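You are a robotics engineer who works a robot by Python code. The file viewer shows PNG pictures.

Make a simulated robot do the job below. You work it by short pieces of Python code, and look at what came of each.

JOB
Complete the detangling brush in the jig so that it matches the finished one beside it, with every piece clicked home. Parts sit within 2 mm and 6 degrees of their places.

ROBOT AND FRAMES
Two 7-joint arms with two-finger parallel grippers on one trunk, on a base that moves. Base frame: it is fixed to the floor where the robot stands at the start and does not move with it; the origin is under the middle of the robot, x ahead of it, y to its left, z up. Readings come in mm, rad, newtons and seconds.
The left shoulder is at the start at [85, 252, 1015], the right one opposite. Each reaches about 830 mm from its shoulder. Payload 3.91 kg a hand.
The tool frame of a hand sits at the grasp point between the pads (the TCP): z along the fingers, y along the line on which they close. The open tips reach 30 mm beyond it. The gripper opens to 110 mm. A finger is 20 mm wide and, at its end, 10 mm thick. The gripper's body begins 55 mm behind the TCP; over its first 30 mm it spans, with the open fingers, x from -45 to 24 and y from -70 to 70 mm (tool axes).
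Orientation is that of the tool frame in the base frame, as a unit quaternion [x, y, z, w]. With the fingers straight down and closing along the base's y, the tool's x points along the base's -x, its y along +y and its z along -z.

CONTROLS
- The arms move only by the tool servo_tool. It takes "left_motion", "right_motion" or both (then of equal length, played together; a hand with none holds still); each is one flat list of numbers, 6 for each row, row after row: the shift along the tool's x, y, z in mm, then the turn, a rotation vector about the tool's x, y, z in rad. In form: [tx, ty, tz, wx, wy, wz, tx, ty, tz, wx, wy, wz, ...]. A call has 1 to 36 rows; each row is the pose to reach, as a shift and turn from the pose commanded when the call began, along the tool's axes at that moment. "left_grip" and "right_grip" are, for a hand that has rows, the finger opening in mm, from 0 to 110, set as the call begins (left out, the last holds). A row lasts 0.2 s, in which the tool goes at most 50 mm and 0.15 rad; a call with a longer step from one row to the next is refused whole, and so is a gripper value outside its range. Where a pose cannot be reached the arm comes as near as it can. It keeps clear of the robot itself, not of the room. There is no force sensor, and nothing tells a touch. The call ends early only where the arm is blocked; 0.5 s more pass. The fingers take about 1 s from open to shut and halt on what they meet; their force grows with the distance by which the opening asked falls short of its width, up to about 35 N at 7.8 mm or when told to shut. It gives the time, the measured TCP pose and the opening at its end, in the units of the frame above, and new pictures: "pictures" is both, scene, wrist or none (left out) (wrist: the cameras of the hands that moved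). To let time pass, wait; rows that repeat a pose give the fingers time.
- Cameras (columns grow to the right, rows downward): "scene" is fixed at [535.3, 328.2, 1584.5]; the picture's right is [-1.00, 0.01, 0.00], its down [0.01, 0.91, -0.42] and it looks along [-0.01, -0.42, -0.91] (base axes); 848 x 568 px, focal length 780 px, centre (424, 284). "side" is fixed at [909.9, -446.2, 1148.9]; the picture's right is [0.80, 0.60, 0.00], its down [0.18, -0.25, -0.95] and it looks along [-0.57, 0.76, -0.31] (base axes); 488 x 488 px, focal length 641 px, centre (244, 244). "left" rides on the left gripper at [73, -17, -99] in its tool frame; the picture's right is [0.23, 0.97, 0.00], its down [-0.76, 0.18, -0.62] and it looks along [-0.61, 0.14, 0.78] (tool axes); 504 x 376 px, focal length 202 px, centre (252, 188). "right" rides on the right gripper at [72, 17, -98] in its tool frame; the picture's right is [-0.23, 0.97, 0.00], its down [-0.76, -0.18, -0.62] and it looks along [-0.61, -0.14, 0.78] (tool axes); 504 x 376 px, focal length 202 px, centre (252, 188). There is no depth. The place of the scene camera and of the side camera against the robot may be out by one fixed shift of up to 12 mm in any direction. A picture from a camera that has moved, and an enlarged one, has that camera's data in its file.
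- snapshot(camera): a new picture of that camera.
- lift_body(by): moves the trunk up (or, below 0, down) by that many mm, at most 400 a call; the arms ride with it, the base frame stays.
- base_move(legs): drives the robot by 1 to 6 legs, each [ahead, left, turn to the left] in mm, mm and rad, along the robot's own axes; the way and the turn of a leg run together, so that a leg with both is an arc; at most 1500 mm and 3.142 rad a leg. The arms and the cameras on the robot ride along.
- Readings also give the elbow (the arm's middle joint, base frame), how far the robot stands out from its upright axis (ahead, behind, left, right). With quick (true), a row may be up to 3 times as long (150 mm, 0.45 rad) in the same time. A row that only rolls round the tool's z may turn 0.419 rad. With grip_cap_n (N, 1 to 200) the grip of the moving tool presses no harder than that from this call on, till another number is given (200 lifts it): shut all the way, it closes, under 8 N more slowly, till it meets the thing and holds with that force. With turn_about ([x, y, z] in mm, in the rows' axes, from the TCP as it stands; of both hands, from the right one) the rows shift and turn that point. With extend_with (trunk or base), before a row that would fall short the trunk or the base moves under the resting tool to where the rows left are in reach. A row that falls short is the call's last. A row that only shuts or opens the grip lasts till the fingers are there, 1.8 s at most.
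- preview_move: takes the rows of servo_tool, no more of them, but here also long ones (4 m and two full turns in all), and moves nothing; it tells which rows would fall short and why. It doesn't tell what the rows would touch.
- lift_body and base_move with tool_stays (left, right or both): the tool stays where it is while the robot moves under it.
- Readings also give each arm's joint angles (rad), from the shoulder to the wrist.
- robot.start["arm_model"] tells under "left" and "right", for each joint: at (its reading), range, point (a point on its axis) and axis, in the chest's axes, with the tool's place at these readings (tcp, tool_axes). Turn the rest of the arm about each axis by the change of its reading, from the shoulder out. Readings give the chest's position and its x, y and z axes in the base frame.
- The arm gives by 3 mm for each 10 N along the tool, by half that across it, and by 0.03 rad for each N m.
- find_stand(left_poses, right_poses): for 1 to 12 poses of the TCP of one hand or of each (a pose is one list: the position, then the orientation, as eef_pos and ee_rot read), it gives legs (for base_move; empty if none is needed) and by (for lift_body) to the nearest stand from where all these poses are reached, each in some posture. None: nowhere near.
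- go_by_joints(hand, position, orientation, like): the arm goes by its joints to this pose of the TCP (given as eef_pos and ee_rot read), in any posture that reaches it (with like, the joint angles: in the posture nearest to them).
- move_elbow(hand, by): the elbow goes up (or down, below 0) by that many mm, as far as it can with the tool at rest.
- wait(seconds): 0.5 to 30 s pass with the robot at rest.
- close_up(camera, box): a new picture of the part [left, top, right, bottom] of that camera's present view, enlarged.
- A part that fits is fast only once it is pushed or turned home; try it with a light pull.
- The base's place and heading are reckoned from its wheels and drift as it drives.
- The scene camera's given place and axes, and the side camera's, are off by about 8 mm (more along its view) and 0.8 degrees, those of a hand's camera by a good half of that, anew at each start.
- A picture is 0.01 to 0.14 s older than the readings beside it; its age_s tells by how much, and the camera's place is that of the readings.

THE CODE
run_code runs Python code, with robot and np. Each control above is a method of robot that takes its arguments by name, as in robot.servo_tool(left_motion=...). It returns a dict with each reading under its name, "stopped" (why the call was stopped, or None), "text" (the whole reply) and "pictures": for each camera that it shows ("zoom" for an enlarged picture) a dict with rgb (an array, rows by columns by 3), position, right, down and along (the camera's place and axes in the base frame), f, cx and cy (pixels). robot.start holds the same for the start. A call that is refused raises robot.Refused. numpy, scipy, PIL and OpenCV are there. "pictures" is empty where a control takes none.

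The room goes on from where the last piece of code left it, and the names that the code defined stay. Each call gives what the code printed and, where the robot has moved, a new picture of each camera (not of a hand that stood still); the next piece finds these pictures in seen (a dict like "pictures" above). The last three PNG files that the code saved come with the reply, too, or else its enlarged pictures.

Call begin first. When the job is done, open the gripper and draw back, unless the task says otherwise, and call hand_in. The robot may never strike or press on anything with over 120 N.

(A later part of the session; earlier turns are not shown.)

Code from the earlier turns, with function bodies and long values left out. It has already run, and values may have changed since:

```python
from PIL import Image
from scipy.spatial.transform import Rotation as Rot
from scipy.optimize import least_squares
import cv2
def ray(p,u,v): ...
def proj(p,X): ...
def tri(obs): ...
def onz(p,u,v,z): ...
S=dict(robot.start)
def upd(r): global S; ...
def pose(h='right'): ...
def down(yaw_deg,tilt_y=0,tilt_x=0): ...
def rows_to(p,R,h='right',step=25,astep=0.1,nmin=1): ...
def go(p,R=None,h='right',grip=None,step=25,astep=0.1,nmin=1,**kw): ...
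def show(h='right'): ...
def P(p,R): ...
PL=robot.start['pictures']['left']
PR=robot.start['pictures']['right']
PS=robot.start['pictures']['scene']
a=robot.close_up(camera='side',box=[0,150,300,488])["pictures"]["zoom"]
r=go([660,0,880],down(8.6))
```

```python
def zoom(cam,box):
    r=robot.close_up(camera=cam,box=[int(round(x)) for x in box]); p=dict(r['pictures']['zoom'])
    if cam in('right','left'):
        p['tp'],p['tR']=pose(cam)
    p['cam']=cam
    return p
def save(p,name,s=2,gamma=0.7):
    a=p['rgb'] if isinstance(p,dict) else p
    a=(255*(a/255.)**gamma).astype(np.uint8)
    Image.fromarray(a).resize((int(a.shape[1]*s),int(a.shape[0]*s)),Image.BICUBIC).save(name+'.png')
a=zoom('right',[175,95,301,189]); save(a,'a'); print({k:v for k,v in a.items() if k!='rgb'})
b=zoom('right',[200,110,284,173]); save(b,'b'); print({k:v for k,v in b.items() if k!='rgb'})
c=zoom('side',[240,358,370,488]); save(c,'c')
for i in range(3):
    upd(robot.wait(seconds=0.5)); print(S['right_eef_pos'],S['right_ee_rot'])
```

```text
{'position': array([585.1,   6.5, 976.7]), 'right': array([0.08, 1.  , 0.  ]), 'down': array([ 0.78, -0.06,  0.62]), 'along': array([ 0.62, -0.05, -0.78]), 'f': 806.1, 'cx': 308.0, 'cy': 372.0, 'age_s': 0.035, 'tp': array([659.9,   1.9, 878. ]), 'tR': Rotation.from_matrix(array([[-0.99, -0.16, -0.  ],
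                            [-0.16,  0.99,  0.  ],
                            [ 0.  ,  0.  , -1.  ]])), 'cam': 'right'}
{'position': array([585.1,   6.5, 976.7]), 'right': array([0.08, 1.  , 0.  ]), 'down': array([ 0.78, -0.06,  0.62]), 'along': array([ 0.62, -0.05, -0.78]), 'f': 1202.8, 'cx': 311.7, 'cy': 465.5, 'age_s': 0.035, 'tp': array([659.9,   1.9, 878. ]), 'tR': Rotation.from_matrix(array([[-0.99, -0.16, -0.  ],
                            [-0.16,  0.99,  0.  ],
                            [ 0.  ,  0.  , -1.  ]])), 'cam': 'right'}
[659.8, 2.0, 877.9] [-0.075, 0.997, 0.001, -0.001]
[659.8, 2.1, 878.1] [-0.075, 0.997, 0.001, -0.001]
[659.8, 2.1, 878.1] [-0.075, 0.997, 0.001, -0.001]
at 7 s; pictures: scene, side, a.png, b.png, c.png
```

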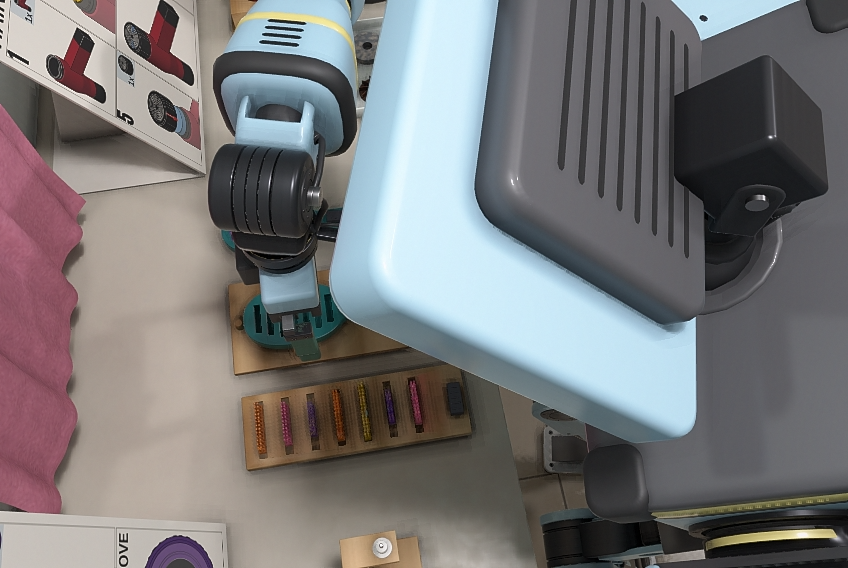

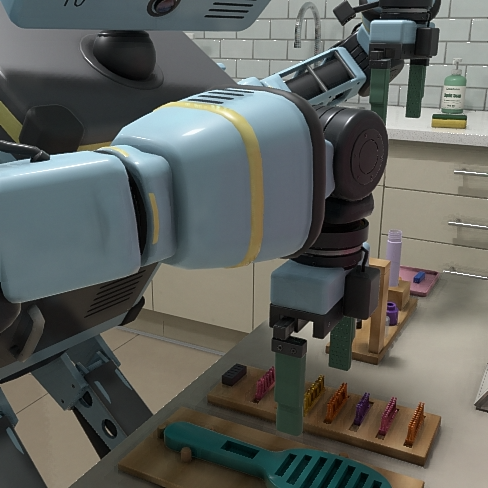

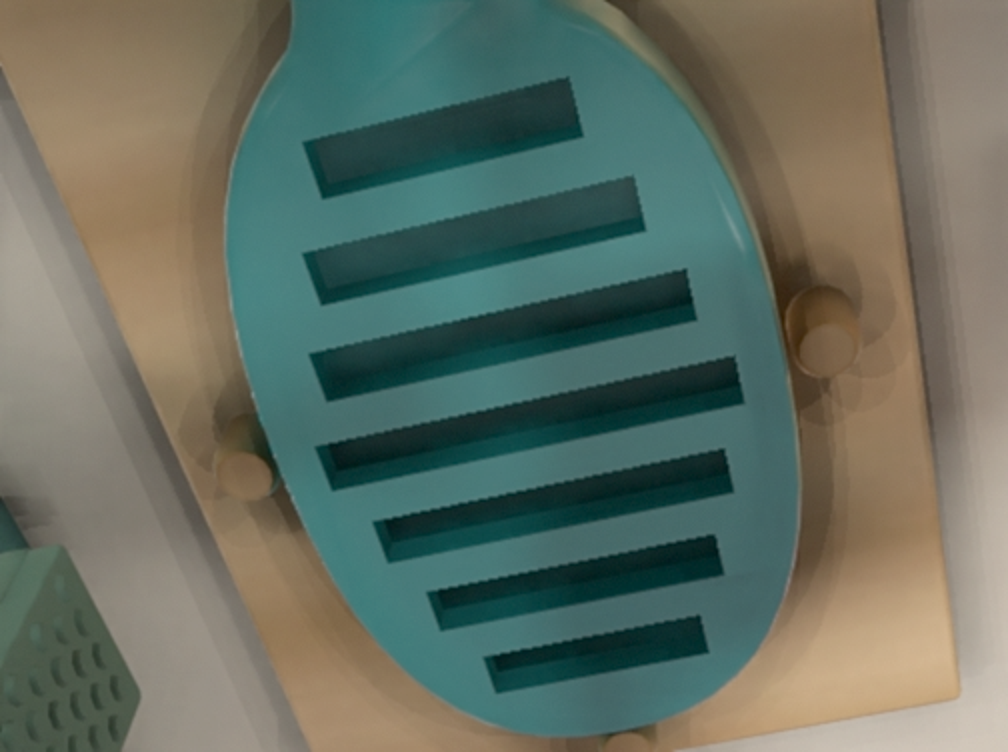

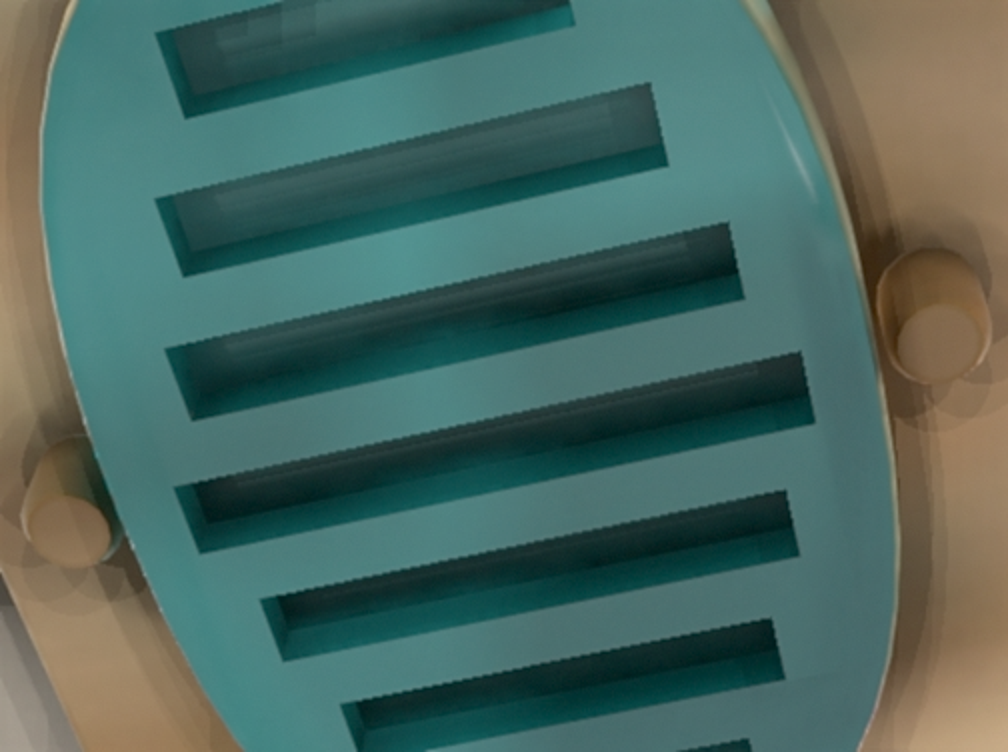

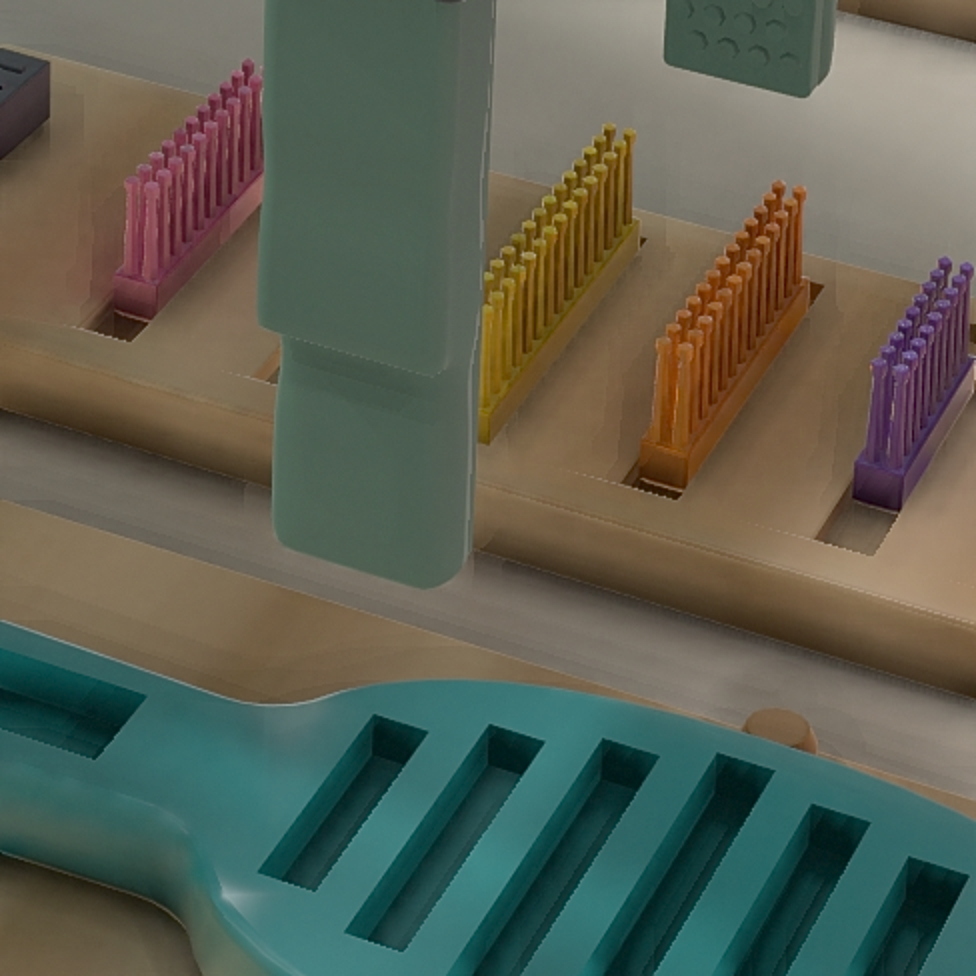

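```python
C=[[(304,142),(569,77),(583,136),(323,198)],[(303,254),(635,176),(646,230),(322,304)],[(309,354),(687,268),(697,319),(327,402)],[(316,447),(735,356),(744,403),(332,490)],[(372,522),(724,449),(733,491),(388,562)],[(427,593),(715,534),(723,574),(441,630)],[(484,657),(700,616),(709,652),(496,692)]]
W=np.array([[onz(a,u/2,v/2,771) for u,v in c] for c in C])
for w in W: print(w.mean(0),'L',np.linalg.norm(w[1]-w[0]),np.linalg.norm(w[2]-w[3]),'W',np.linalg.norm(w[3]-w[0]),np.linalg.norm(w[2]-w[1]), np.degrees(np.arctan2(-(w[1]-w[0])[0],(w[1]-w[0])[1])))
def settle(t=0.8): return upd(robot.wait(seconds=t))
def goto(p,R,h='right',tol=0.3,it=2,**kw):
    go(p,R,h,**kw); settle(0.5)
    for i in range(it):
        p0,R0=pose(h)
        if np.linalg.norm(p0-p)<tol and (R0.inv()*R).magnitude()<0.004: break
        go(p,R,h); settle(0.5)
def snap(cam):
    p=dict(robot.snapshot(camera=cam)['pictures'][cam]); p['cam']=cam
    if cam in('right','left'): p['tp'],p['tR']=pose(cam)
    return p
FULL={'right':(504,376),'left':(504,376),'scene':(848,568),'side':(488,488)}
def zoom_at(cam,pts,margin=6,minw=84):
    s=snap(cam); uv=proj(s,np.asarray(pts,float).reshape(-1,3)); lo=uv.min(0)-margin; hi=uv.max(0)+margin
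    Wd,Hd=FULL[cam]; c=(lo+hi)/2; w=max(hi[0]-lo[0],(hi[1]-lo[1])*Wd/Hd,minw*Wd/504); w=min(w,Wd); hgt=w*Hd/Wd
    c[0]=np.clip(c[0],w/2,Wd-w/2); c[1]=np.clip(c[1],hgt/2,Hd-hgt/2)
    return zoom(cam,[c[0]-w/2,c[1]-hgt/2,c[0]+w/2,c[1]+hgt/2])
views=[]
for p,R in [([660,2,878],down(8.6)),([670,-8,830],down(8.6)),([700,-5,830],down(8.6)),([670,15,850],down(8.6)),([670,-25,850],down(8.6))]:
    go(p,R); settle(); show()
    views.append(zoom_at('right',W))
save(views[1],'a');save(views[2],'b')
```

```text
[649.23 -19.79 771.  ] L 34.316733376517654 34.346631452701125 W 7.248125272348049 7.286655065389866 8.860128243652474
[662.63 -17.64 771.  ] L 44.63236697460976 44.3785641899462 W 7.086559526351213 7.15200214564887 8.857197182136467
[675.99 -15.6  771.  ] L 52.68465711634037 52.580610373114595 W 7.346688395796243 7.263531953516924 8.96165630994404
[689.39 -13.52 771.  ] L 60.44751083185426 60.48567831211339 W 7.086145115988541 7.193611825807634 8.872425813594523
[702.71 -11.52 771.  ] L 52.50197557505145 52.3687958711388 W 7.087542172047732 6.955787469632953 8.763852967722844
[716.1   -9.37 771.  ] L 44.433427726435326 44.19995451415656 W 6.9699646714335985 7.099130108210007 9.07004351646959
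[729.43  -7.21 771.  ] L 34.31464484527646 34.38806863603685 W 6.967989253204242 6.918108725829334 8.545803526698398
right [660.4   1.3 878.7] yaw,ry,rx [8.6  0.12 0.11] gap 109.9 t 8.5
right [669.9  -9.  829.8] yaw,ry,rx [ 8.6  -0.22  0.13] gap 109.9 t 10.3
right [699.   -5.6 831.4] yaw,ry,rx [ 8.6  -0.25 -0.33] gap 109.9 t 12.0
right [672.7  17.1 851.5] yaw,ry,rx [ 8.6   0.33 -0.25] gap 109.9 t 13.5
right [669.9 -26.4 847.9] yaw,ry,rx [ 8.72 -0.1   0.24] gap 109.9 t 15.1
at 15 s; pictures: scene, right, side, a.png, b.png
```

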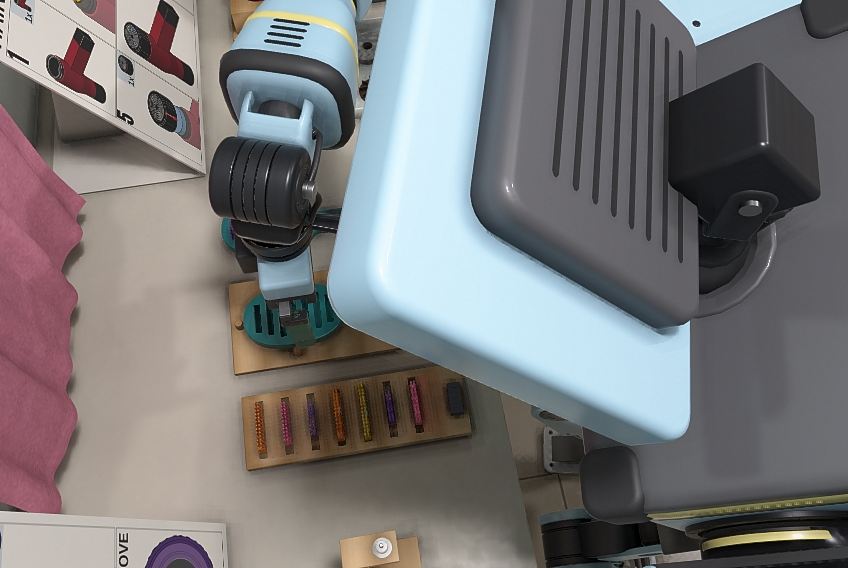

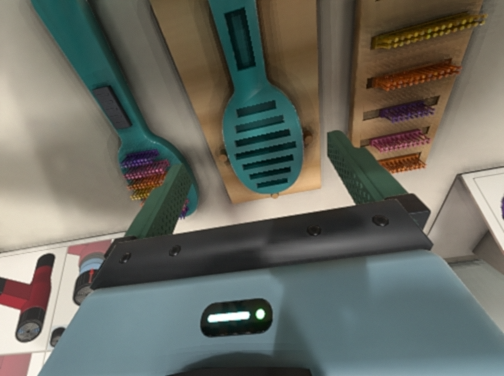

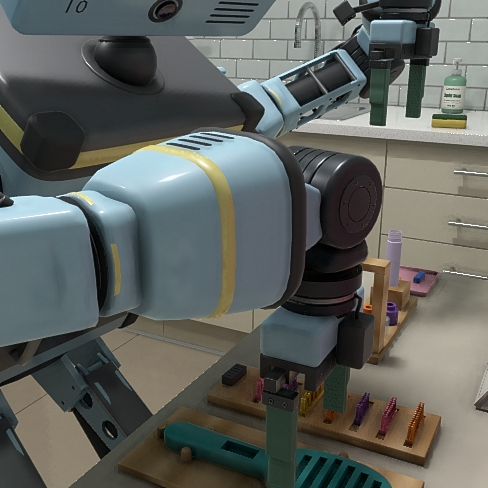

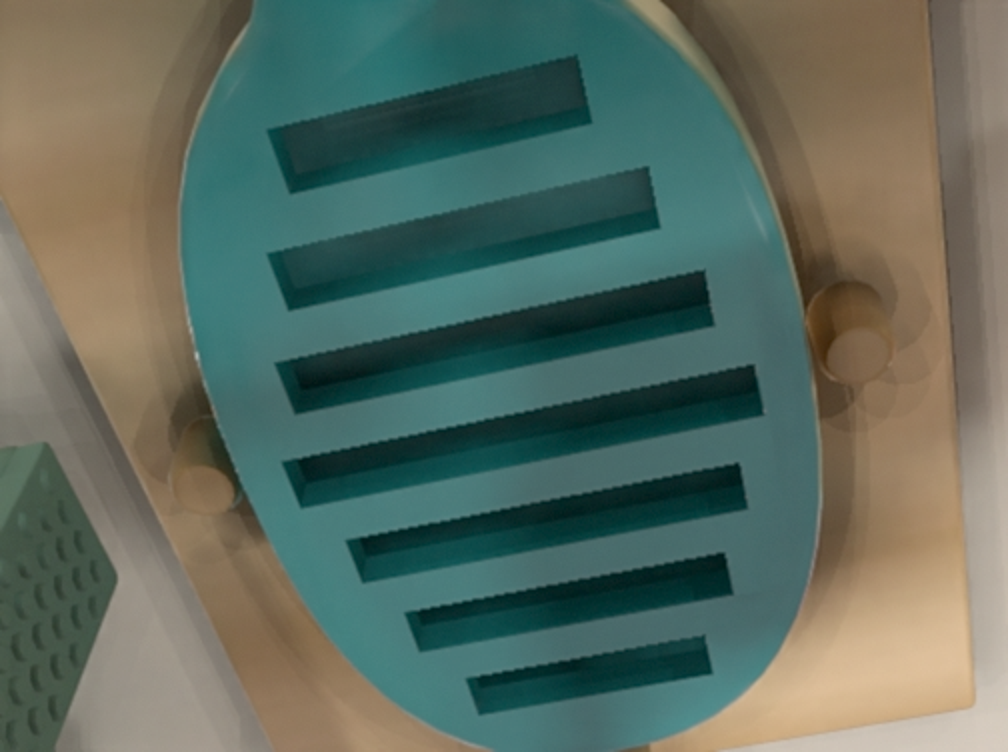

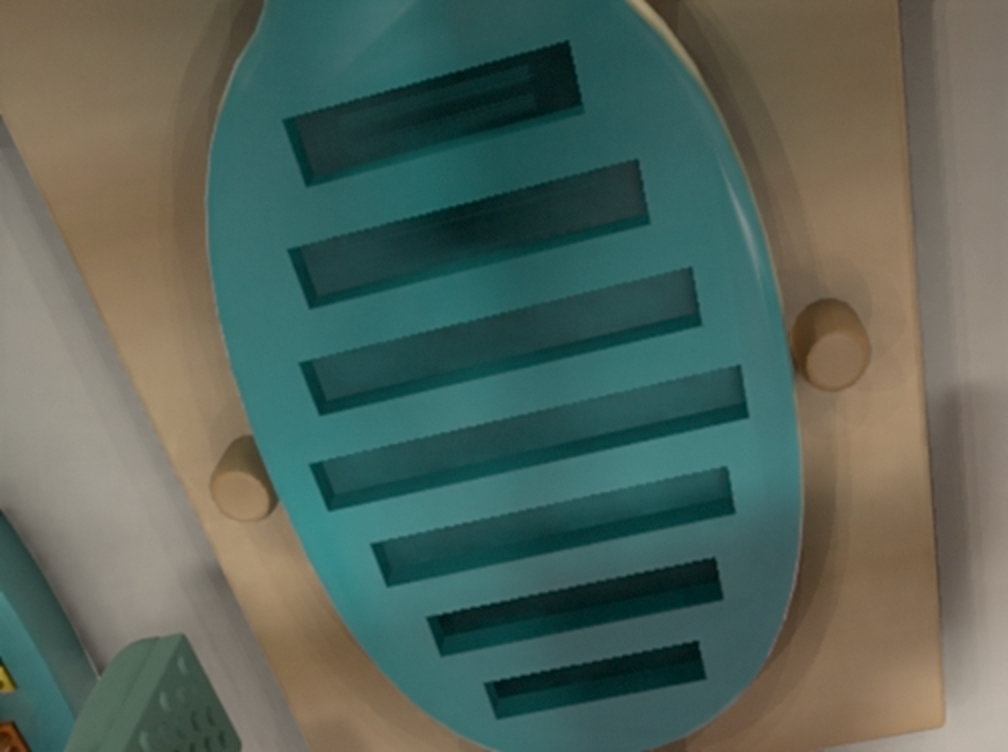

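```python
for p,R in [([680,-10,860],down(35)),([680,-10,860],down(-25)),([685,-10,860],down(-55)),([685,-12,860],down(-81.4)),([680,-10,870],down(8.6,12,0)),([680,-10,870],down(8.6,-12,0)),([680,-10,870],down(8.6,0,12)),([680,-10,880],down(8.6,0,-8)),([660,-10,930],down(8.6))]:
    pv=robot.preview_move(right_motion=rows_to(p,R))['text']
    if 'every row' not in pv: print(pv); continue
    go(p,R); settle(); show()
    views.append(zoom_at('right',W))
def sheet(vs,name,cols=4,s=0.7):
    ims=[cv2.resize((255*((v['rgb'] if isinstance(v,dict) else v)/255.)**0.7).astype(np.uint8),(int(504*s),int(376*s))) for v in vs]
    while len(ims)%cols: ims.append(ims[0]*0)
    Image.fromarray(np.vstack([np.hstack(ims[i:i+cols]) for i in range(0,len(ims),cols)])).save(name+'.png')
sheet(views,'a')
```

```text
right [679.6 -10.3 860.3] yaw,ry,rx [34.8   0.04 -0.25] gap 109.9 t 17.3
right [678.   -9.7 860.2] yaw,ry,rx [-24.96  -0.25   0.06] gap 109.9 t 20.8
right [684.9  -9.2 859.6] yaw,ry,rx [-55.03   0.1    0.05] gap 109.9 t 23.2
right [686.8 -11.7 861.2] yaw,ry,rx [-81.08   0.17   0.15] gap 109.9 t 25.3
right [680.6 -10.3 869.3] yaw,ry,rx [ 8.71 11.73 -1.7 ] gap 109.9 t 29.8
right [678.2  -9.6 870.7] yaw,ry,rx [  8.72 -11.72   1.82] gap 109.9 t 32.0
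right [680.1 -11.7 869.9] yaw,ry,rx [  8.22  -1.91 -12.06] gap 109.9 t 33.8
right [681.   -9.2 880.3] yaw,ry,rx [8.43 1.24 7.5 ] gap 109.9 t 35.8
right [660.1 -10.8 929.3] yaw,ry,rx [ 8.6  -0.21  0.25] gap 109.9 t 37.6
at 38 s; pictures: scene, right, side, a.png
```

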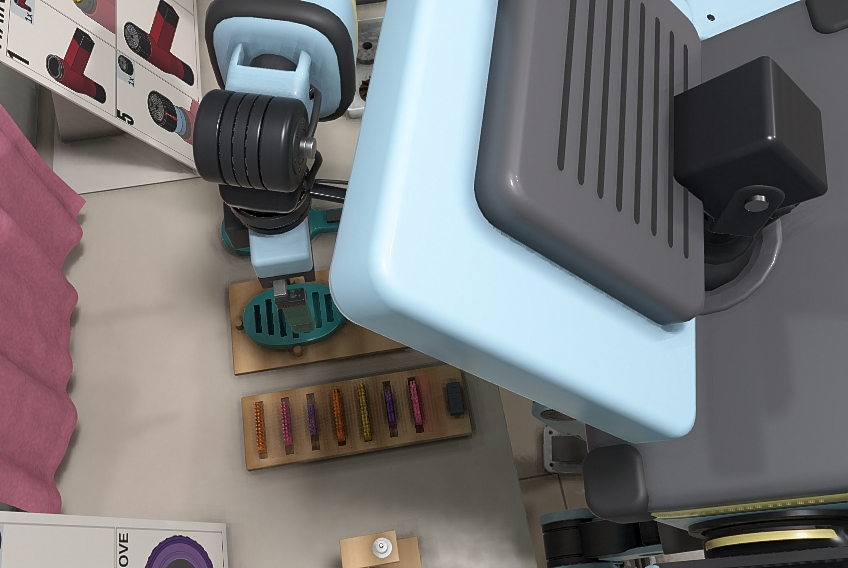

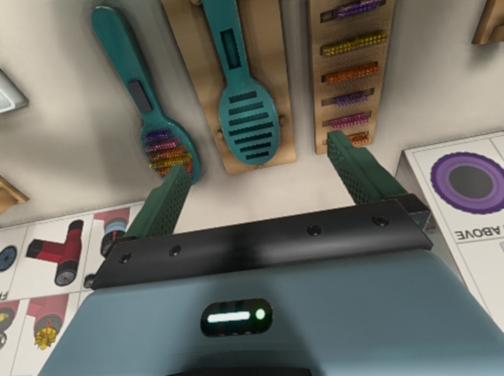

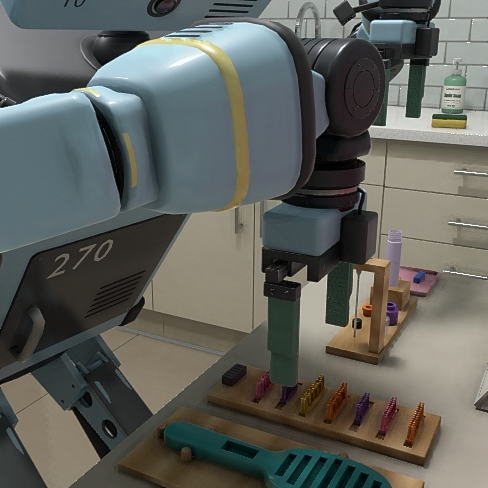

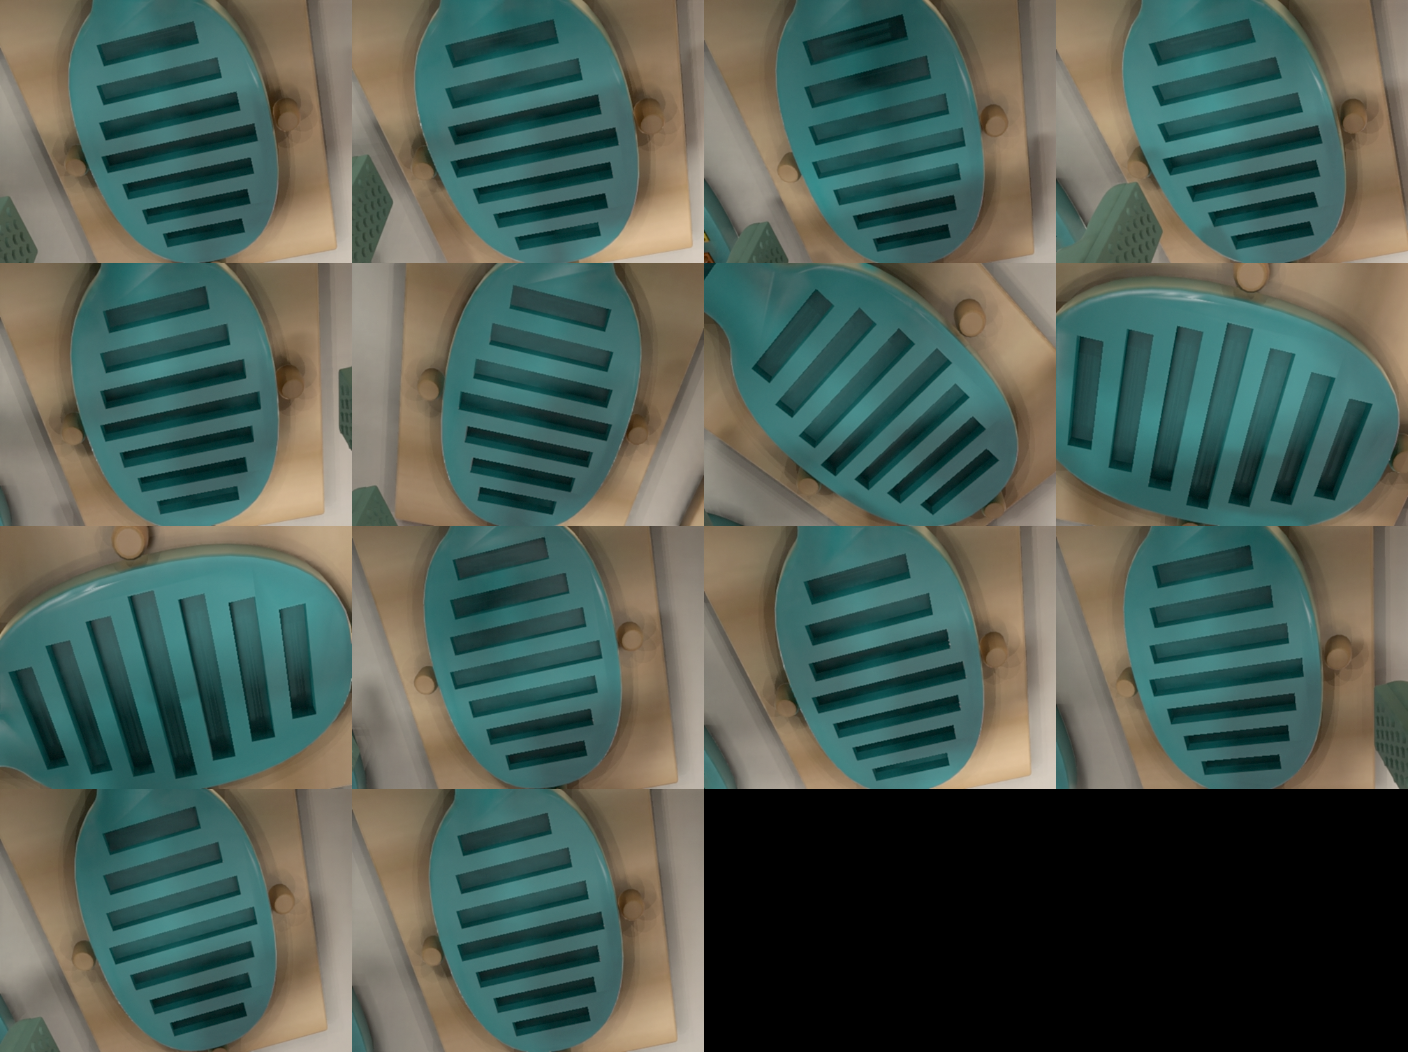

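```python
from scipy.ndimage import map_coordinates,gaussian_filter
def Rz(d): return Rot.from_euler('z',d,degrees=True).as_matrix()
def corr(p,c):
    q=dict(p); M=np.stack([p['right'],p['down'],p['along']],1)
    U,_,Vt=np.linalg.svd(M);M=U@Vt
    q['position']=p['position']+M@c[:3]; M2=M@Rot.from_rotvec(c[3:6]).as_matrix()
    q['right'],q['down'],q['along']=M2.T
    return q
def slots3d(b):
    # b: x,y,z,yaw,pitch,W,L0..L3
    out=[];Ls=[b[6],b[7],b[8],b[9],b[8],b[7],b[6]]
    for i,L in enumerate(Ls):
        x=(i-3)*b[4];w=b[5]/2
        out.append([[x-w,-L/2,0],[x-w,L/2,0],[x+w,L/2,0],[x+w,-L/2,0]])
    return np.array(out)@Rz(b[3]).T+b[:3]
def samples(Q,nl=8,ns=2):
    A=[];B=[];T=[]
    for q in Q:
        for k in range(4):
            ts=np.linspace(.12,.88,nl) if k%2==0 else np.linspace(.35,.65,ns)
            for t in ts: A.append(q[k]);B.append(q[(k+1)%4]);T.append(t)
    return np.array(A),np.array(B),np.array(T)[:,None]
def lines2d(p,Q,nl=8,ns=2):
    A,B,T=samples(Q,nl,ns); a=proj(p,A);b=proj(p,B);m=proj(p,A+(B-A)*T)
    t=(b-a)/np.linalg.norm(b-a,axis=1)[:,None]; n=np.stack([t[:,1],-t[:,0]],1)
    cen=np.repeat(proj(p,Q.mean(1)),2*(nl+ns),0)
    n*=np.sign(((m-cen)*n).sum(1))[:,None]   # outward
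    return m,n,t
def samp(g,pts): return map_coordinates(g,[pts[...,1]-0.5,pts[...,0]-0.5],order=1,mode='nearest')
def edge_meas(g,m,n,t,rng=4,pol=1):
    s=np.arange(-rng,rng+.01,.25)
    prof=0
    for k in(-2,-1,0,1,2):
        base=m[:,None]+k*t[:,None]+s[None,:,None]*n[:,None]
        prof=prof+pol*(samp(g,base+.75*n[:,None])-samp(g,base-.75*n[:,None]))/5
    i=prof.argmax(1);ok=(i>0)&(i<len(s)-1);i=np.clip(i,1,len(s)-2);ar=np.arange(len(i))
    y0,y1,y2=prof[ar,i-1],prof[ar,i],prof[ar,i+1]
    off=s[i]+.25*np.clip(.5*(y0-y2)/(y0-2*y1+y2-1e-9),-1,1)
    pts=m+off[:,None]*n
    ok&=(pts[:,0]>3)&(pts[:,0]<g.shape[1]-3)&(pts[:,1]>3)&(pts[:,1]<g.shape[0]-3)
    return pts,y1,ok
def gray(p,s=0.7): return gaussian_filter(p['rgb'][...,1:].astype(float).mean(2),s)
def track(p,Q,c0,srch=20,thr=3):
    g=gray(p); q=corr(p,c0); m,n,t=lines2d(q,Q); g2=gaussian_filter(g,1.5)
    best=(-1e9,)
    for dx in range(-srch,srch+1,2):
        for dy in range(-srch,srch+1,2):
            mm=m+[dx,dy]; sc=(samp(g2,mm+2*n)-samp(g2,mm-2*n)).sum()
            if sc>best[0]: best=(sc,dx,dy)
    sh=np.array(best[1:]);c=c0.copy()
    for rng in(6,4,2.5):
        m,n,t=lines2d(corr(p,c),Q); pts,st,ok=edge_meas(g,m+sh,n,t,rng); ok&=st>thr; sh=0
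        def f(c):
            m,n,t=lines2d(corr(p,c),Q); return np.r_[((pts-m)*n).sum(1)[ok],(c-c0)[:3]*.05,(c-c0)[3:]*5]
        r=least_squares(f,c,loss='soft_l1',f_scale=.3,x_scale=[1,1,1,.005,.005,.005]);c=r.x
    return pts,ok,np.median(abs(r.fun[:-6])),c
b0=np.array([689.4,-13.5,771,8.85,13.5,7.1,34.3,44.4,52.5,60.4])
meas=[]
for v in views:
    o=track(v,slots3d(b0),np.zeros(6),srch=36); meas.append(o); print(o[1].sum(),round(o[2],2),o[3][:3],np.degrees(o[3][3:]))
def fb(x):
    Q=slots3d(x[6:16]);res=[]
    for i,(v,(pts,ok,_,_)) in enumerate(zip(views,meas)):
        d=x[16+6*i:22+6*i]
        m,n,t=lines2d(corr(corr(v,x[:6]),d),Q); res.append(((pts-m)*n).sum(1)[ok]/.4); res.append(d[:3]/.15);res.append(d[3:]/.0007)
    return np.concatenate(res)
x0=np.r_[np.zeros(6),b0,np.zeros(6*len(views))]
r=least_squares(fb,x0,loss='soft_l1',x_scale='jac',max_nfev=25)
print(r.x[:3],np.degrees(r.x[3:6]),r.x[6:16],np.median(abs(r.fun)))
print(np.c_[r.x[16:].reshape(-1,6)[:,:3],np.degrees(r.x[16:].reshape(-1,6)[:,3:])])
cov=np.linalg.inv(r.jac.T@r.jac);print(np.sqrt(np.diag(cov))[:16])
HE=r.x[:6].copy();BR=r.x[6:16].copy()
```

```text
140 0.39 [ 0.11 -1.46 -0.05] [-0.13 -0.11 -0.11]
140 0.4 [-1.29 -1.4   1.45] [-0.04 -0.04 -0.14]
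136 0.39 [-0.69 -0.86  0.42] [-0.08 -0.17 -0.13]
140 0.42 [-0.9  -1.39  0.9 ] [-0.06 -0.16 -0.14]
140 0.4 [-1.69 -1.51 -0.34] [ 0.07  0.04 -0.08]
140 0.46 [-3.6  -1.63 -0.04] [0.04 0.12 0.1 ]
140 0.53 [ 2.51 -2.69 -1.05] [-0.23 -0.22 -0.17]
98 0.75 [1.64 0.51 2.46] [-0.33  0.02  0.16]
102 0.79 [ 5.   -3.55  0.5 ] [-0.66  0.29  0.01]
140 0.46 [1.68 0.95 1.46] [-0.06 -0.25 -0.19]
140 0.39 [-1.36 -3.06 -0.57] [ 0.02 -0.06 -0.02]
140 0.42 [ 2.98 -1.59 -0.18] [-0.2  -0.22 -0.26]
140 0.43 [-1.02  0.07  0.44] [ 0.14 -0.11 -0.06]
140 0.4 [-0.63 -0.91  0.8 ] [ 0.09 -0.08 -0.06]
[ 0.05 -0.3  -0.61] [0.07 0.01 0.03] [689.49 -13.29 771.63   8.78  13.51   7.44  34.46  44.47  52.46  60.47] 0.2738293129549243
[[-0.14  0.09 -0.39 -0.03 -0.04  0.  ]
 [-0.76 -0.15  1.04  0.02 -0.17 -0.09]
 [-0.69  0.25  0.13 -0.07 -0.16 -0.03]
 [-0.75 -0.01  0.51  0.   -0.17 -0.03]
 [-0.82 -0.39 -0.7   0.09 -0.18 -0.1 ]
 [-1.62 -0.33 -0.09  0.09 -0.39 -0.08]
 [ 0.79 -0.46 -1.1   0.12  0.22  0.08]
 [ 1.04  1.44  1.84 -0.36  0.23  0.08]
 [ 3.02 -0.17  0.25  0.01  0.74  0.38]
 [ 0.33  1.07  1.13 -0.28  0.08  0.  ]
 [-0.77 -0.93 -0.76  0.25 -0.19 -0.01]
 [ 0.9   0.11 -0.24 -0.03  0.25  0.04]
 [-0.67  0.3   0.13 -0.08 -0.17 -0.03]
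 [-0.43 -0.05  0.34  0.01 -0.12 -0.01]]
[0.85 2.56 3.31 0.   0.   0.   0.64 0.6  4.16 0.32 0.06 0.03 0.14 0.18 0.21 0.25]
at 38 s; pictures: none, as the robot has not moved
```

```python
def draw(p,polys,s=2,gamma=0.7,cols=None,pts=None,closed=True):
    a=(255*(p['rgb']/255.)**gamma).astype(np.uint8); a=cv2.resize(a,None,fx=s,fy=s,interpolation=cv2.INTER_CUBIC)
    for i,q in enumerate(polys):
        uv=proj(p,np.asarray(q))*s-0.5
        cv2.polylines(a,[np.round(uv*16).astype(np.int32)],closed,(255,255,0) if cols is None else cols[i],1,cv2.LINE_AA,4)
    if pts is not None:
        for u in pts: cv2.circle(a,tuple(np.round((u*s-.5)*16).astype(int).tolist()),24,(255,0,0),-1,cv2.LINE_AA,4)
    return a
ims=[draw(corr(views[i],meas[i][3]),slots3d(b0),s=1.4,pts=meas[i][0][meas[i][1]]) for i in(5,6,7,8)]
Image.fromarray(np.vstack([np.hstack(ims[:2]),np.hstack(ims[2:])])).save('a.png')
print(r.status,r.nfev,r.cost)
```

```text
0 25 423.39285381965726
at 38 s; pictures: a.png
```

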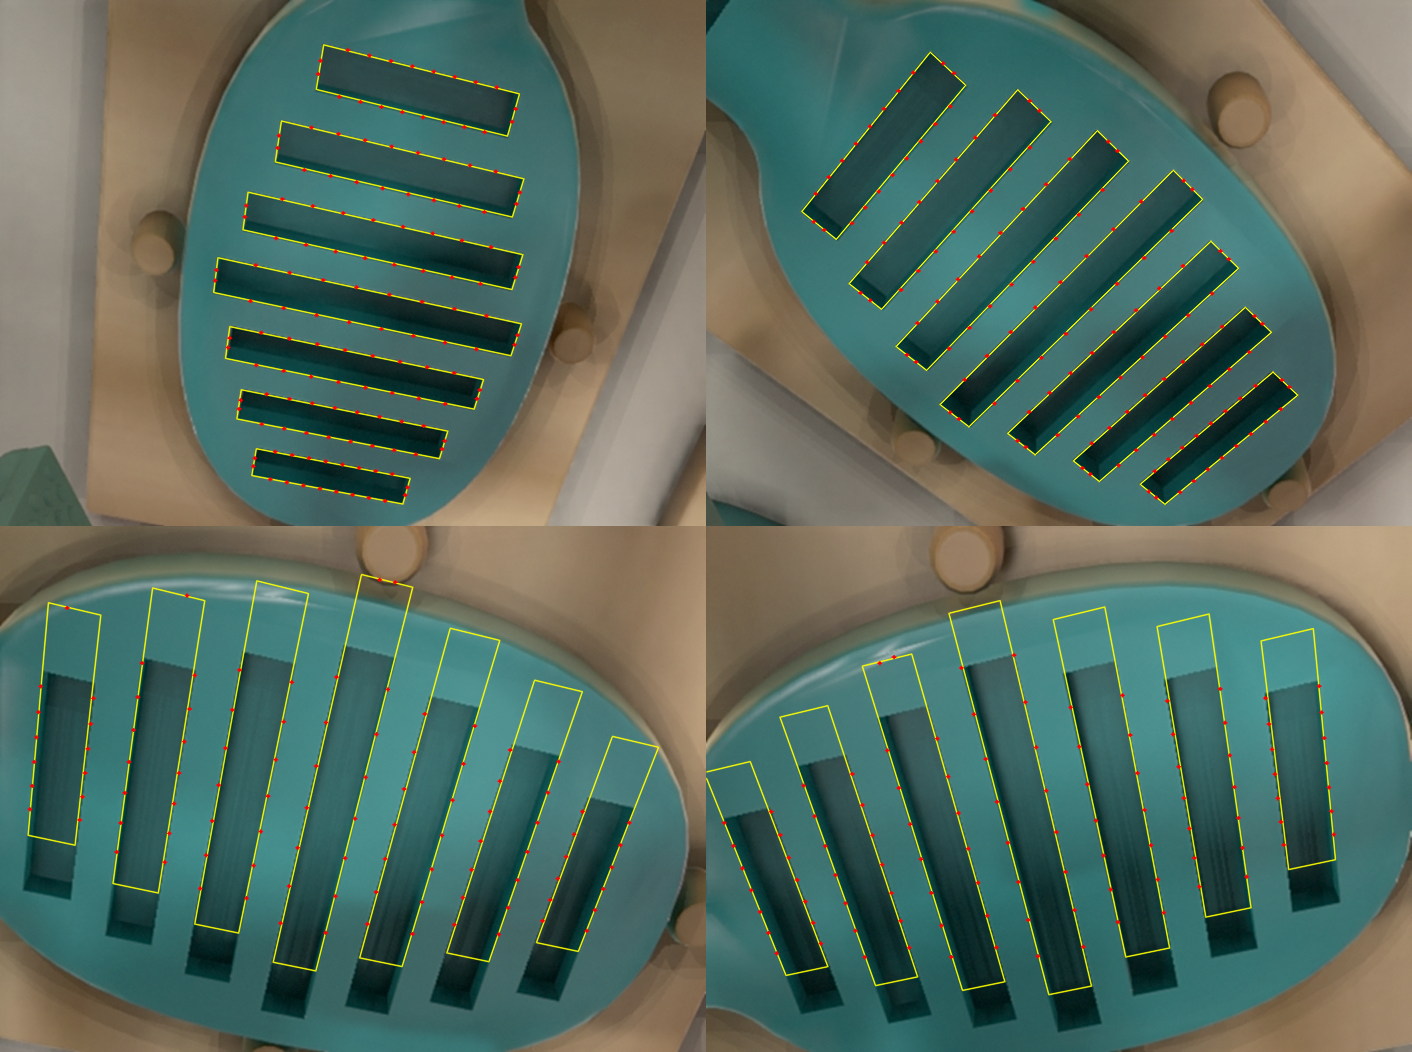

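```python
def bundle(views,meas,x0,use):
    def f0(x):
        Q=slots3d(x[6:16]);res=[x[:3]/4,x[3:6]/.01]
        for i in use:
            pts,ok=meas[i][:2]
            m,n,t=lines2d(corr(views[i],x[:6]),Q); res.append(((pts-m)*n).sum(1)[ok]/3)
        return np.concatenate(res)
    r=least_squares(f0,x0,x_scale='jac')
    print(r.x[:3],np.degrees(r.x[3:6]),r.x[6:16],'rms px',3*np.sqrt(np.mean(r.fun[6:]**2)))
    return r
r=bundle(views,meas,np.r_[np.zeros(6),b0],[i for i in range(14) if i not in(7,8)])
HE=r.x[:6].copy();BR=r.x[6:].copy()
meas=[track(v,slots3d(BR),HE,srch=20) for v in views]
print([(m[1].sum(),round(m[2],2)) for m in meas])
r=bundle(views,meas,r.x,range(14))
HE=r.x[:6].copy();BR=r.x[6:].copy()
cov=np.linalg.inv(r.jac.T@r.jac);print(np.sqrt(np.diag(cov))[:16])
def fit_brush(q,pts,ok,B,free=(0,1,3)):
    free=list(free)
    def f(d):
        b=B.copy();b[free]+=d;m,n,t=lines2d(q,slots3d(b));return((pts-m)*n).sum(1)[ok]
    r=least_squares(f,np.zeros(len(free)),loss='soft_l1',f_scale=.3);return r.x,np.sqrt(np.mean(r.fun**2))
for v,m in zip(views,meas): print(fit_brush(corr(v,HE),m[0],m[1],BR,(0,1,2,3)))
```

```text
[-2.74  3.03 -9.27] [0.17 0.5  0.03] [684.85 -13.08 783.44   9.01  13.29   7.32  33.86  43.69  51.54  59.4 ] rms px 1.476357530361853
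[(np.int64(140), np.float64(0.06)), (np.int64(140), np.float64(0.07)), (np.int64(139), np.float64(0.07)), (np.int64(140), np.float64(0.08)), (np.int64(140), np.float64(0.08)), (np.int64(140), np.float64(0.09)), (np.int64(140), np.float64(0.08)), (np.int64(140), np.float64(0.1)), (np.int64(140), np.float64(0.09)), (np.int64(140), np.float64(0.05)), (np.int64(140), np.float64(0.09)), (np.int64(140), np.float64(0.08)), (np.int64(140), np.float64(0.07)), (np.int64(140), np.float64(0.07))]
[ -3.62   1.08 -10.3 ] [0.11 0.45 0.01] [683.18 -14.1  782.52   9.01  13.34   7.35  33.99  43.85  51.74  59.62] rms px 1.7480739591113685
[0.34 0.25 0.32 0.   0.   0.   0.06 0.06 0.3  0.11 0.03 0.04 0.16 0.17 0.18 0.24]
(array([-0.01, -0.19, -0.44,  0.01]), np.float64(0.17509650902301008))
(array([-0.6 ,  0.49,  0.48, -0.07]), np.float64(0.1831894616081927))
(array([-0.08,  0.25, -0.74,  0.04]), np.float64(0.14800111930680324))
(array([-0.06,  0.92,  0.  ,  0.01]), np.float64(0.16626149354793426))
(array([ 0.81,  0.38, -0.19, -0.05]), np.float64(0.1495809690546391))
(array([ 0.93, -0.27, -0.03,  0.07]), np.float64(0.20144341439326438))
(array([ 0.15,  0.74, -0.48, -0.01]), np.float64(0.16976095100278737))
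(array([ 0.44, -1.22, -0.15,  0.1 ]), np.float64(0.3222869877248886))
(array([-0.16,  0.41,  0.38, -0.04]), np.float64(0.22366397774876523))
(array([-0.36, -0.85,  1.16, -0.1 ]), np.float64(0.11382876331951668))
(array([ 0.03,  0.11, -0.48,  0.14]), np.float64(0.16612176505865447))
(array([-0.49, -0.6 , -0.14, -0.09]), np.float64(0.19517346016634116))
(array([-0.19, -0.59, -0.16,  0.05]), np.float64(0.1277600289231853))
(array([-0.38,  0.63,  1.17,  0.04]), np.float64(0.12008552919096914))
at 38 s; pictures: none, as the robot has not moved
```

```python
def grip(g,h='right',n=4,**kw):
    return upd(robot.servo_tool(**{h+'_motion':[0.]*6*n,h+'_grip':g},**kw))
go([600,60,850],down(9)); settle()
fv=[]
for g in(100,60,34):
    grip(g,n=6); settle(0.5); p,R=pose(); gap=S['right_finger_gap'];print(gap)
    for sg in(-1,1):
        v=zoom_at('right',p+R.apply([[10,sg*gap/2,30],[-10,sg*gap/2,30],[0,sg*gap/2,10]]),margin=8); v['gap']=gap;v['sg']=sg;fv.append(v)
def finger(v,sg,gap):
    p,R=v['tp'],v['tR'];y=sg*gap/2
    return [p+R.apply([[10,y,0],[10,y,30],[-10,y,30],[-10,y,0]]),p+R.apply([[10,y,0],[10,y,30],[10,y+sg*10,30],[10,y+sg*10,0]])]
for k in range(3):
    Image.fromarray(np.hstack([draw(corr(v,HE),finger(v,v['sg'],v['gap']),s=1.6) for v in fv[2*k:2*k+2]])).save(f'f{k}.png')
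```

```text
100.2
59.9
34.0
at 46 s; pictures: scene, right, side, f0.png, f1.png, f2.png
```

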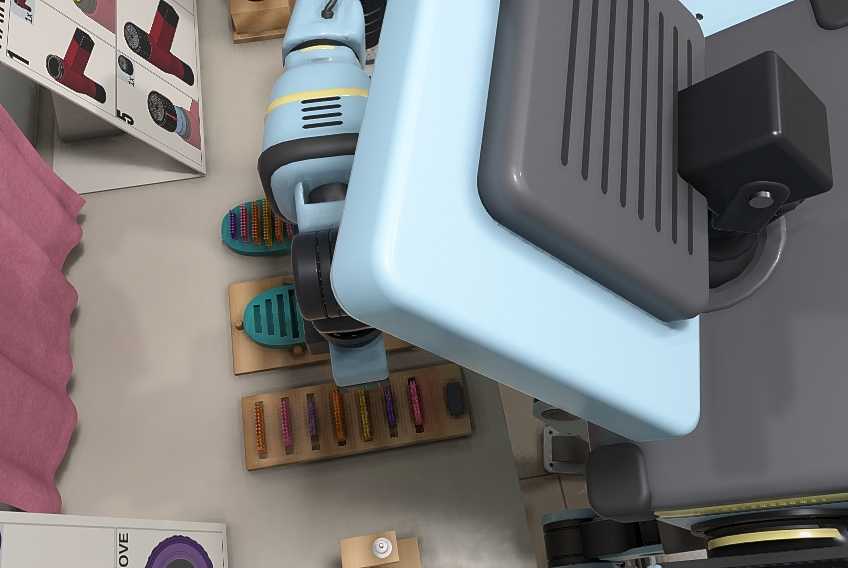

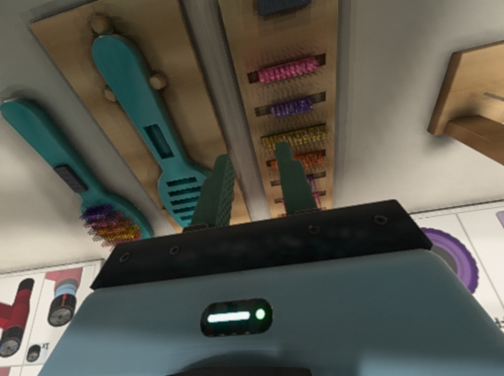

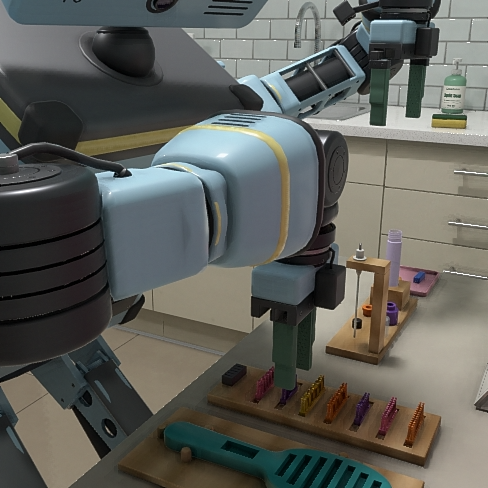

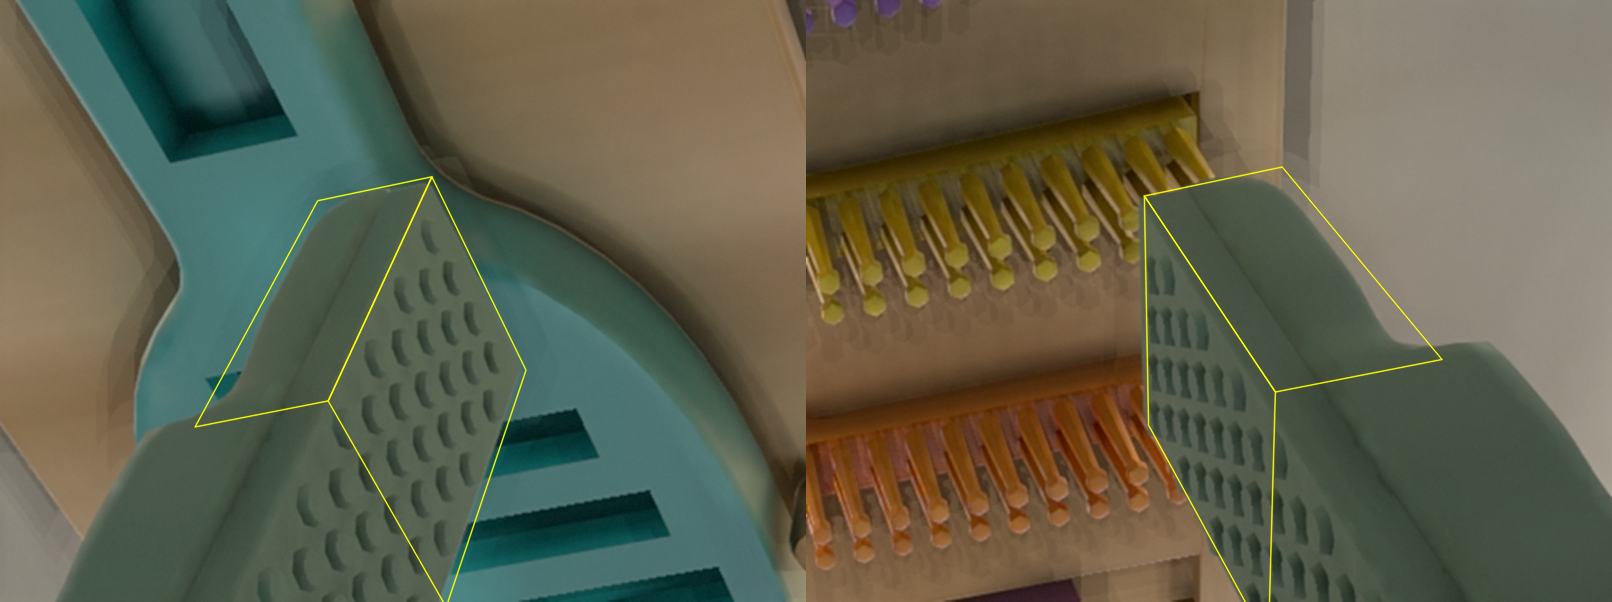

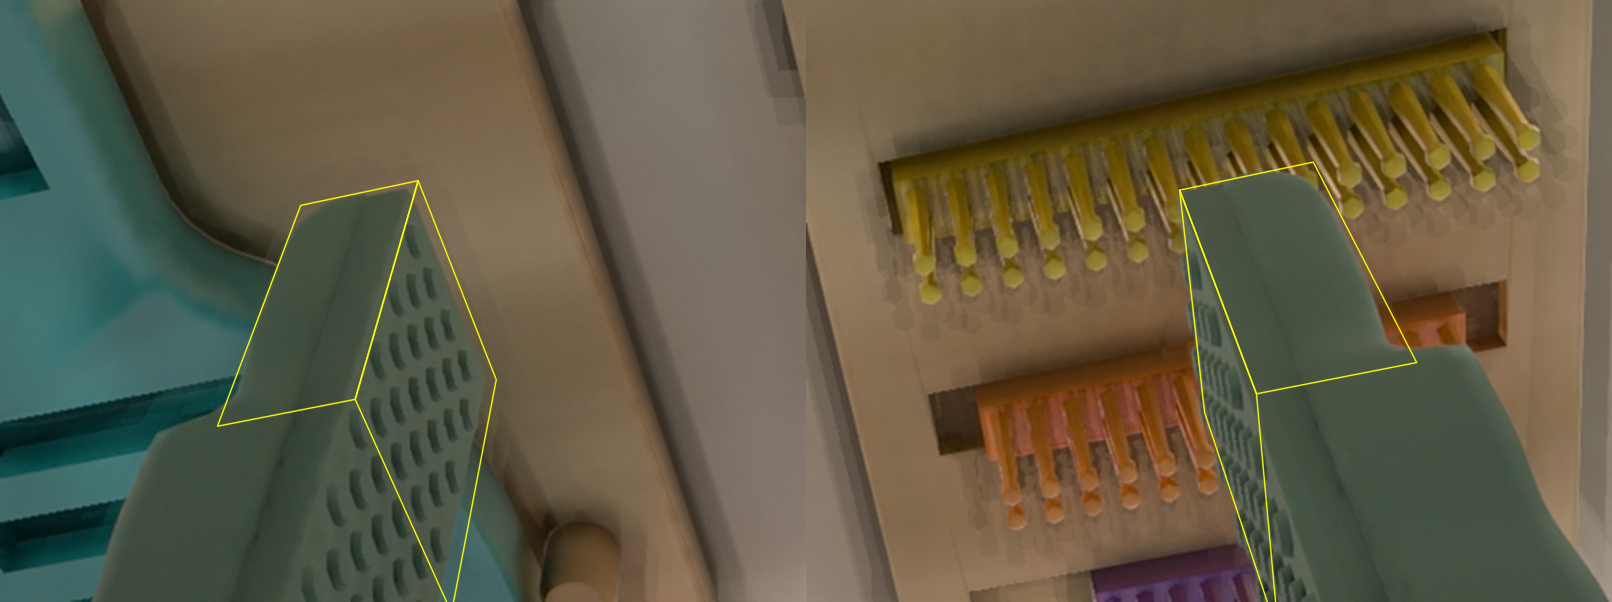

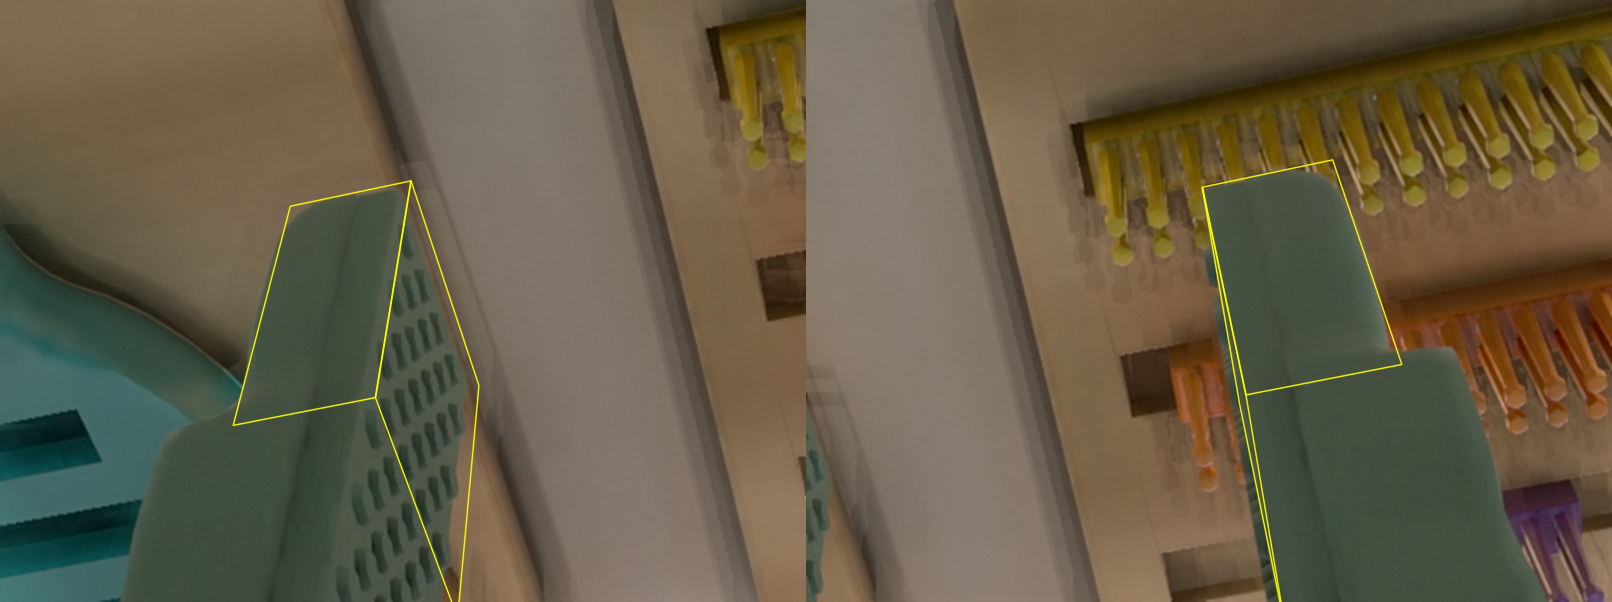

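```python
# fingertip corner observations: (view idx, tool point x, pixel at 1.6x)
fobs=[(0,10,(429,180)),(0,-10,(521,370)),(1,10,(1141-806,199)),(2,10,(413,184)),(2,-10,(490,380)),(3,10,(1176-806,194)),(4,10,(406,185)),(4,-10,(472,385)),(5,10,(1198-806,191))]
def fres(c):
    out=[]
    for i,x,uv in fobs:
        v=fv[i];X=v['tp']+v['tR'].apply([x,v['sg']*v['gap']/2,30])
        out.append(proj(corr(v,c),X)-np.array(uv)/1.6)
    return np.concatenate(out)
BD=np.array([13.5,7.4,34.4,44.4,52.4,60.4])
def f1(x):
    Q=slots3d(np.r_[x[6:10],BD]);res=[fres(x[:6])/1.5]
    for i in range(14):
        pts,ok=meas[i][:2];d=x[10+6*i:16+6*i]
        m,n,t=lines2d(corr(corr(views[i],x[:6]),d),Q); res.append(((pts-m)*n).sum(1)[ok]/.4);res+= [d[:3]/.5,d[3:]/.0015]
    return np.concatenate(res)
r=least_squares(f1,np.r_[HE,BR[:4],np.zeros(84)],x_scale=np.r_[[1,1,1,.005,.005,.005],[1,1,1,.3],[1,1,1,.005,.005,.005]*14],max_nfev=20)
print(r.status,r.x[:3],np.degrees(r.x[3:6]),r.x[6:10],fres(r.x[:6]))
d=r.x[10:].reshape(-1,6);print(d[:,:3].std(0),np.degrees(d[:,3:]).std(0))
HE=r.x[:6].copy();BR=np.r_[r.x[6:10],BD]
tv=[]
grip(80)
for p in([590,85,840],[660,97,840],[725,107,840]):
    go(p,down(9));settle();show()
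    p,R=pose()
    v=zoom_at('right',[[p[0]-35,p[1]-38,775],[p[0]-45,p[1]+30,775],[p[0]+15,p[1],785]],margin=3);tv.append(v)
for i in range(3):save(tv[i],f't{i}',s=2.5)
```

```text
2 [ -2.25   0.26 -10.58] [-0.12  0.12 -0.13] [684.   -14.22 780.5    8.98] [-0.34 -0.88  1.3   0.58 -1.31  0.87  0.39 -0.54  1.43  0.75 -1.42  0.1  -0.04 -0.8   1.52  1.49 -1.07  0.02]
[0.53 0.34 0.6 ] [0.05 0.04 0.04]
right [589.1  85.1 839.2] yaw,ry,rx [9.06 0.25 0.21] gap 80.2 t 49.4
right [661.2  96.7 841. ] yaw,ry,rx [ 9.06 -0.02 -0.23] gap 80.2 t 51.2
right [723.  106.6 841.6] yaw,ry,rx [ 9.06 -0.11  0.01] gap 80.2 t 53.1
at 53 s; pictures: scene, right, side, t0.png, t1.png, t2.png
```

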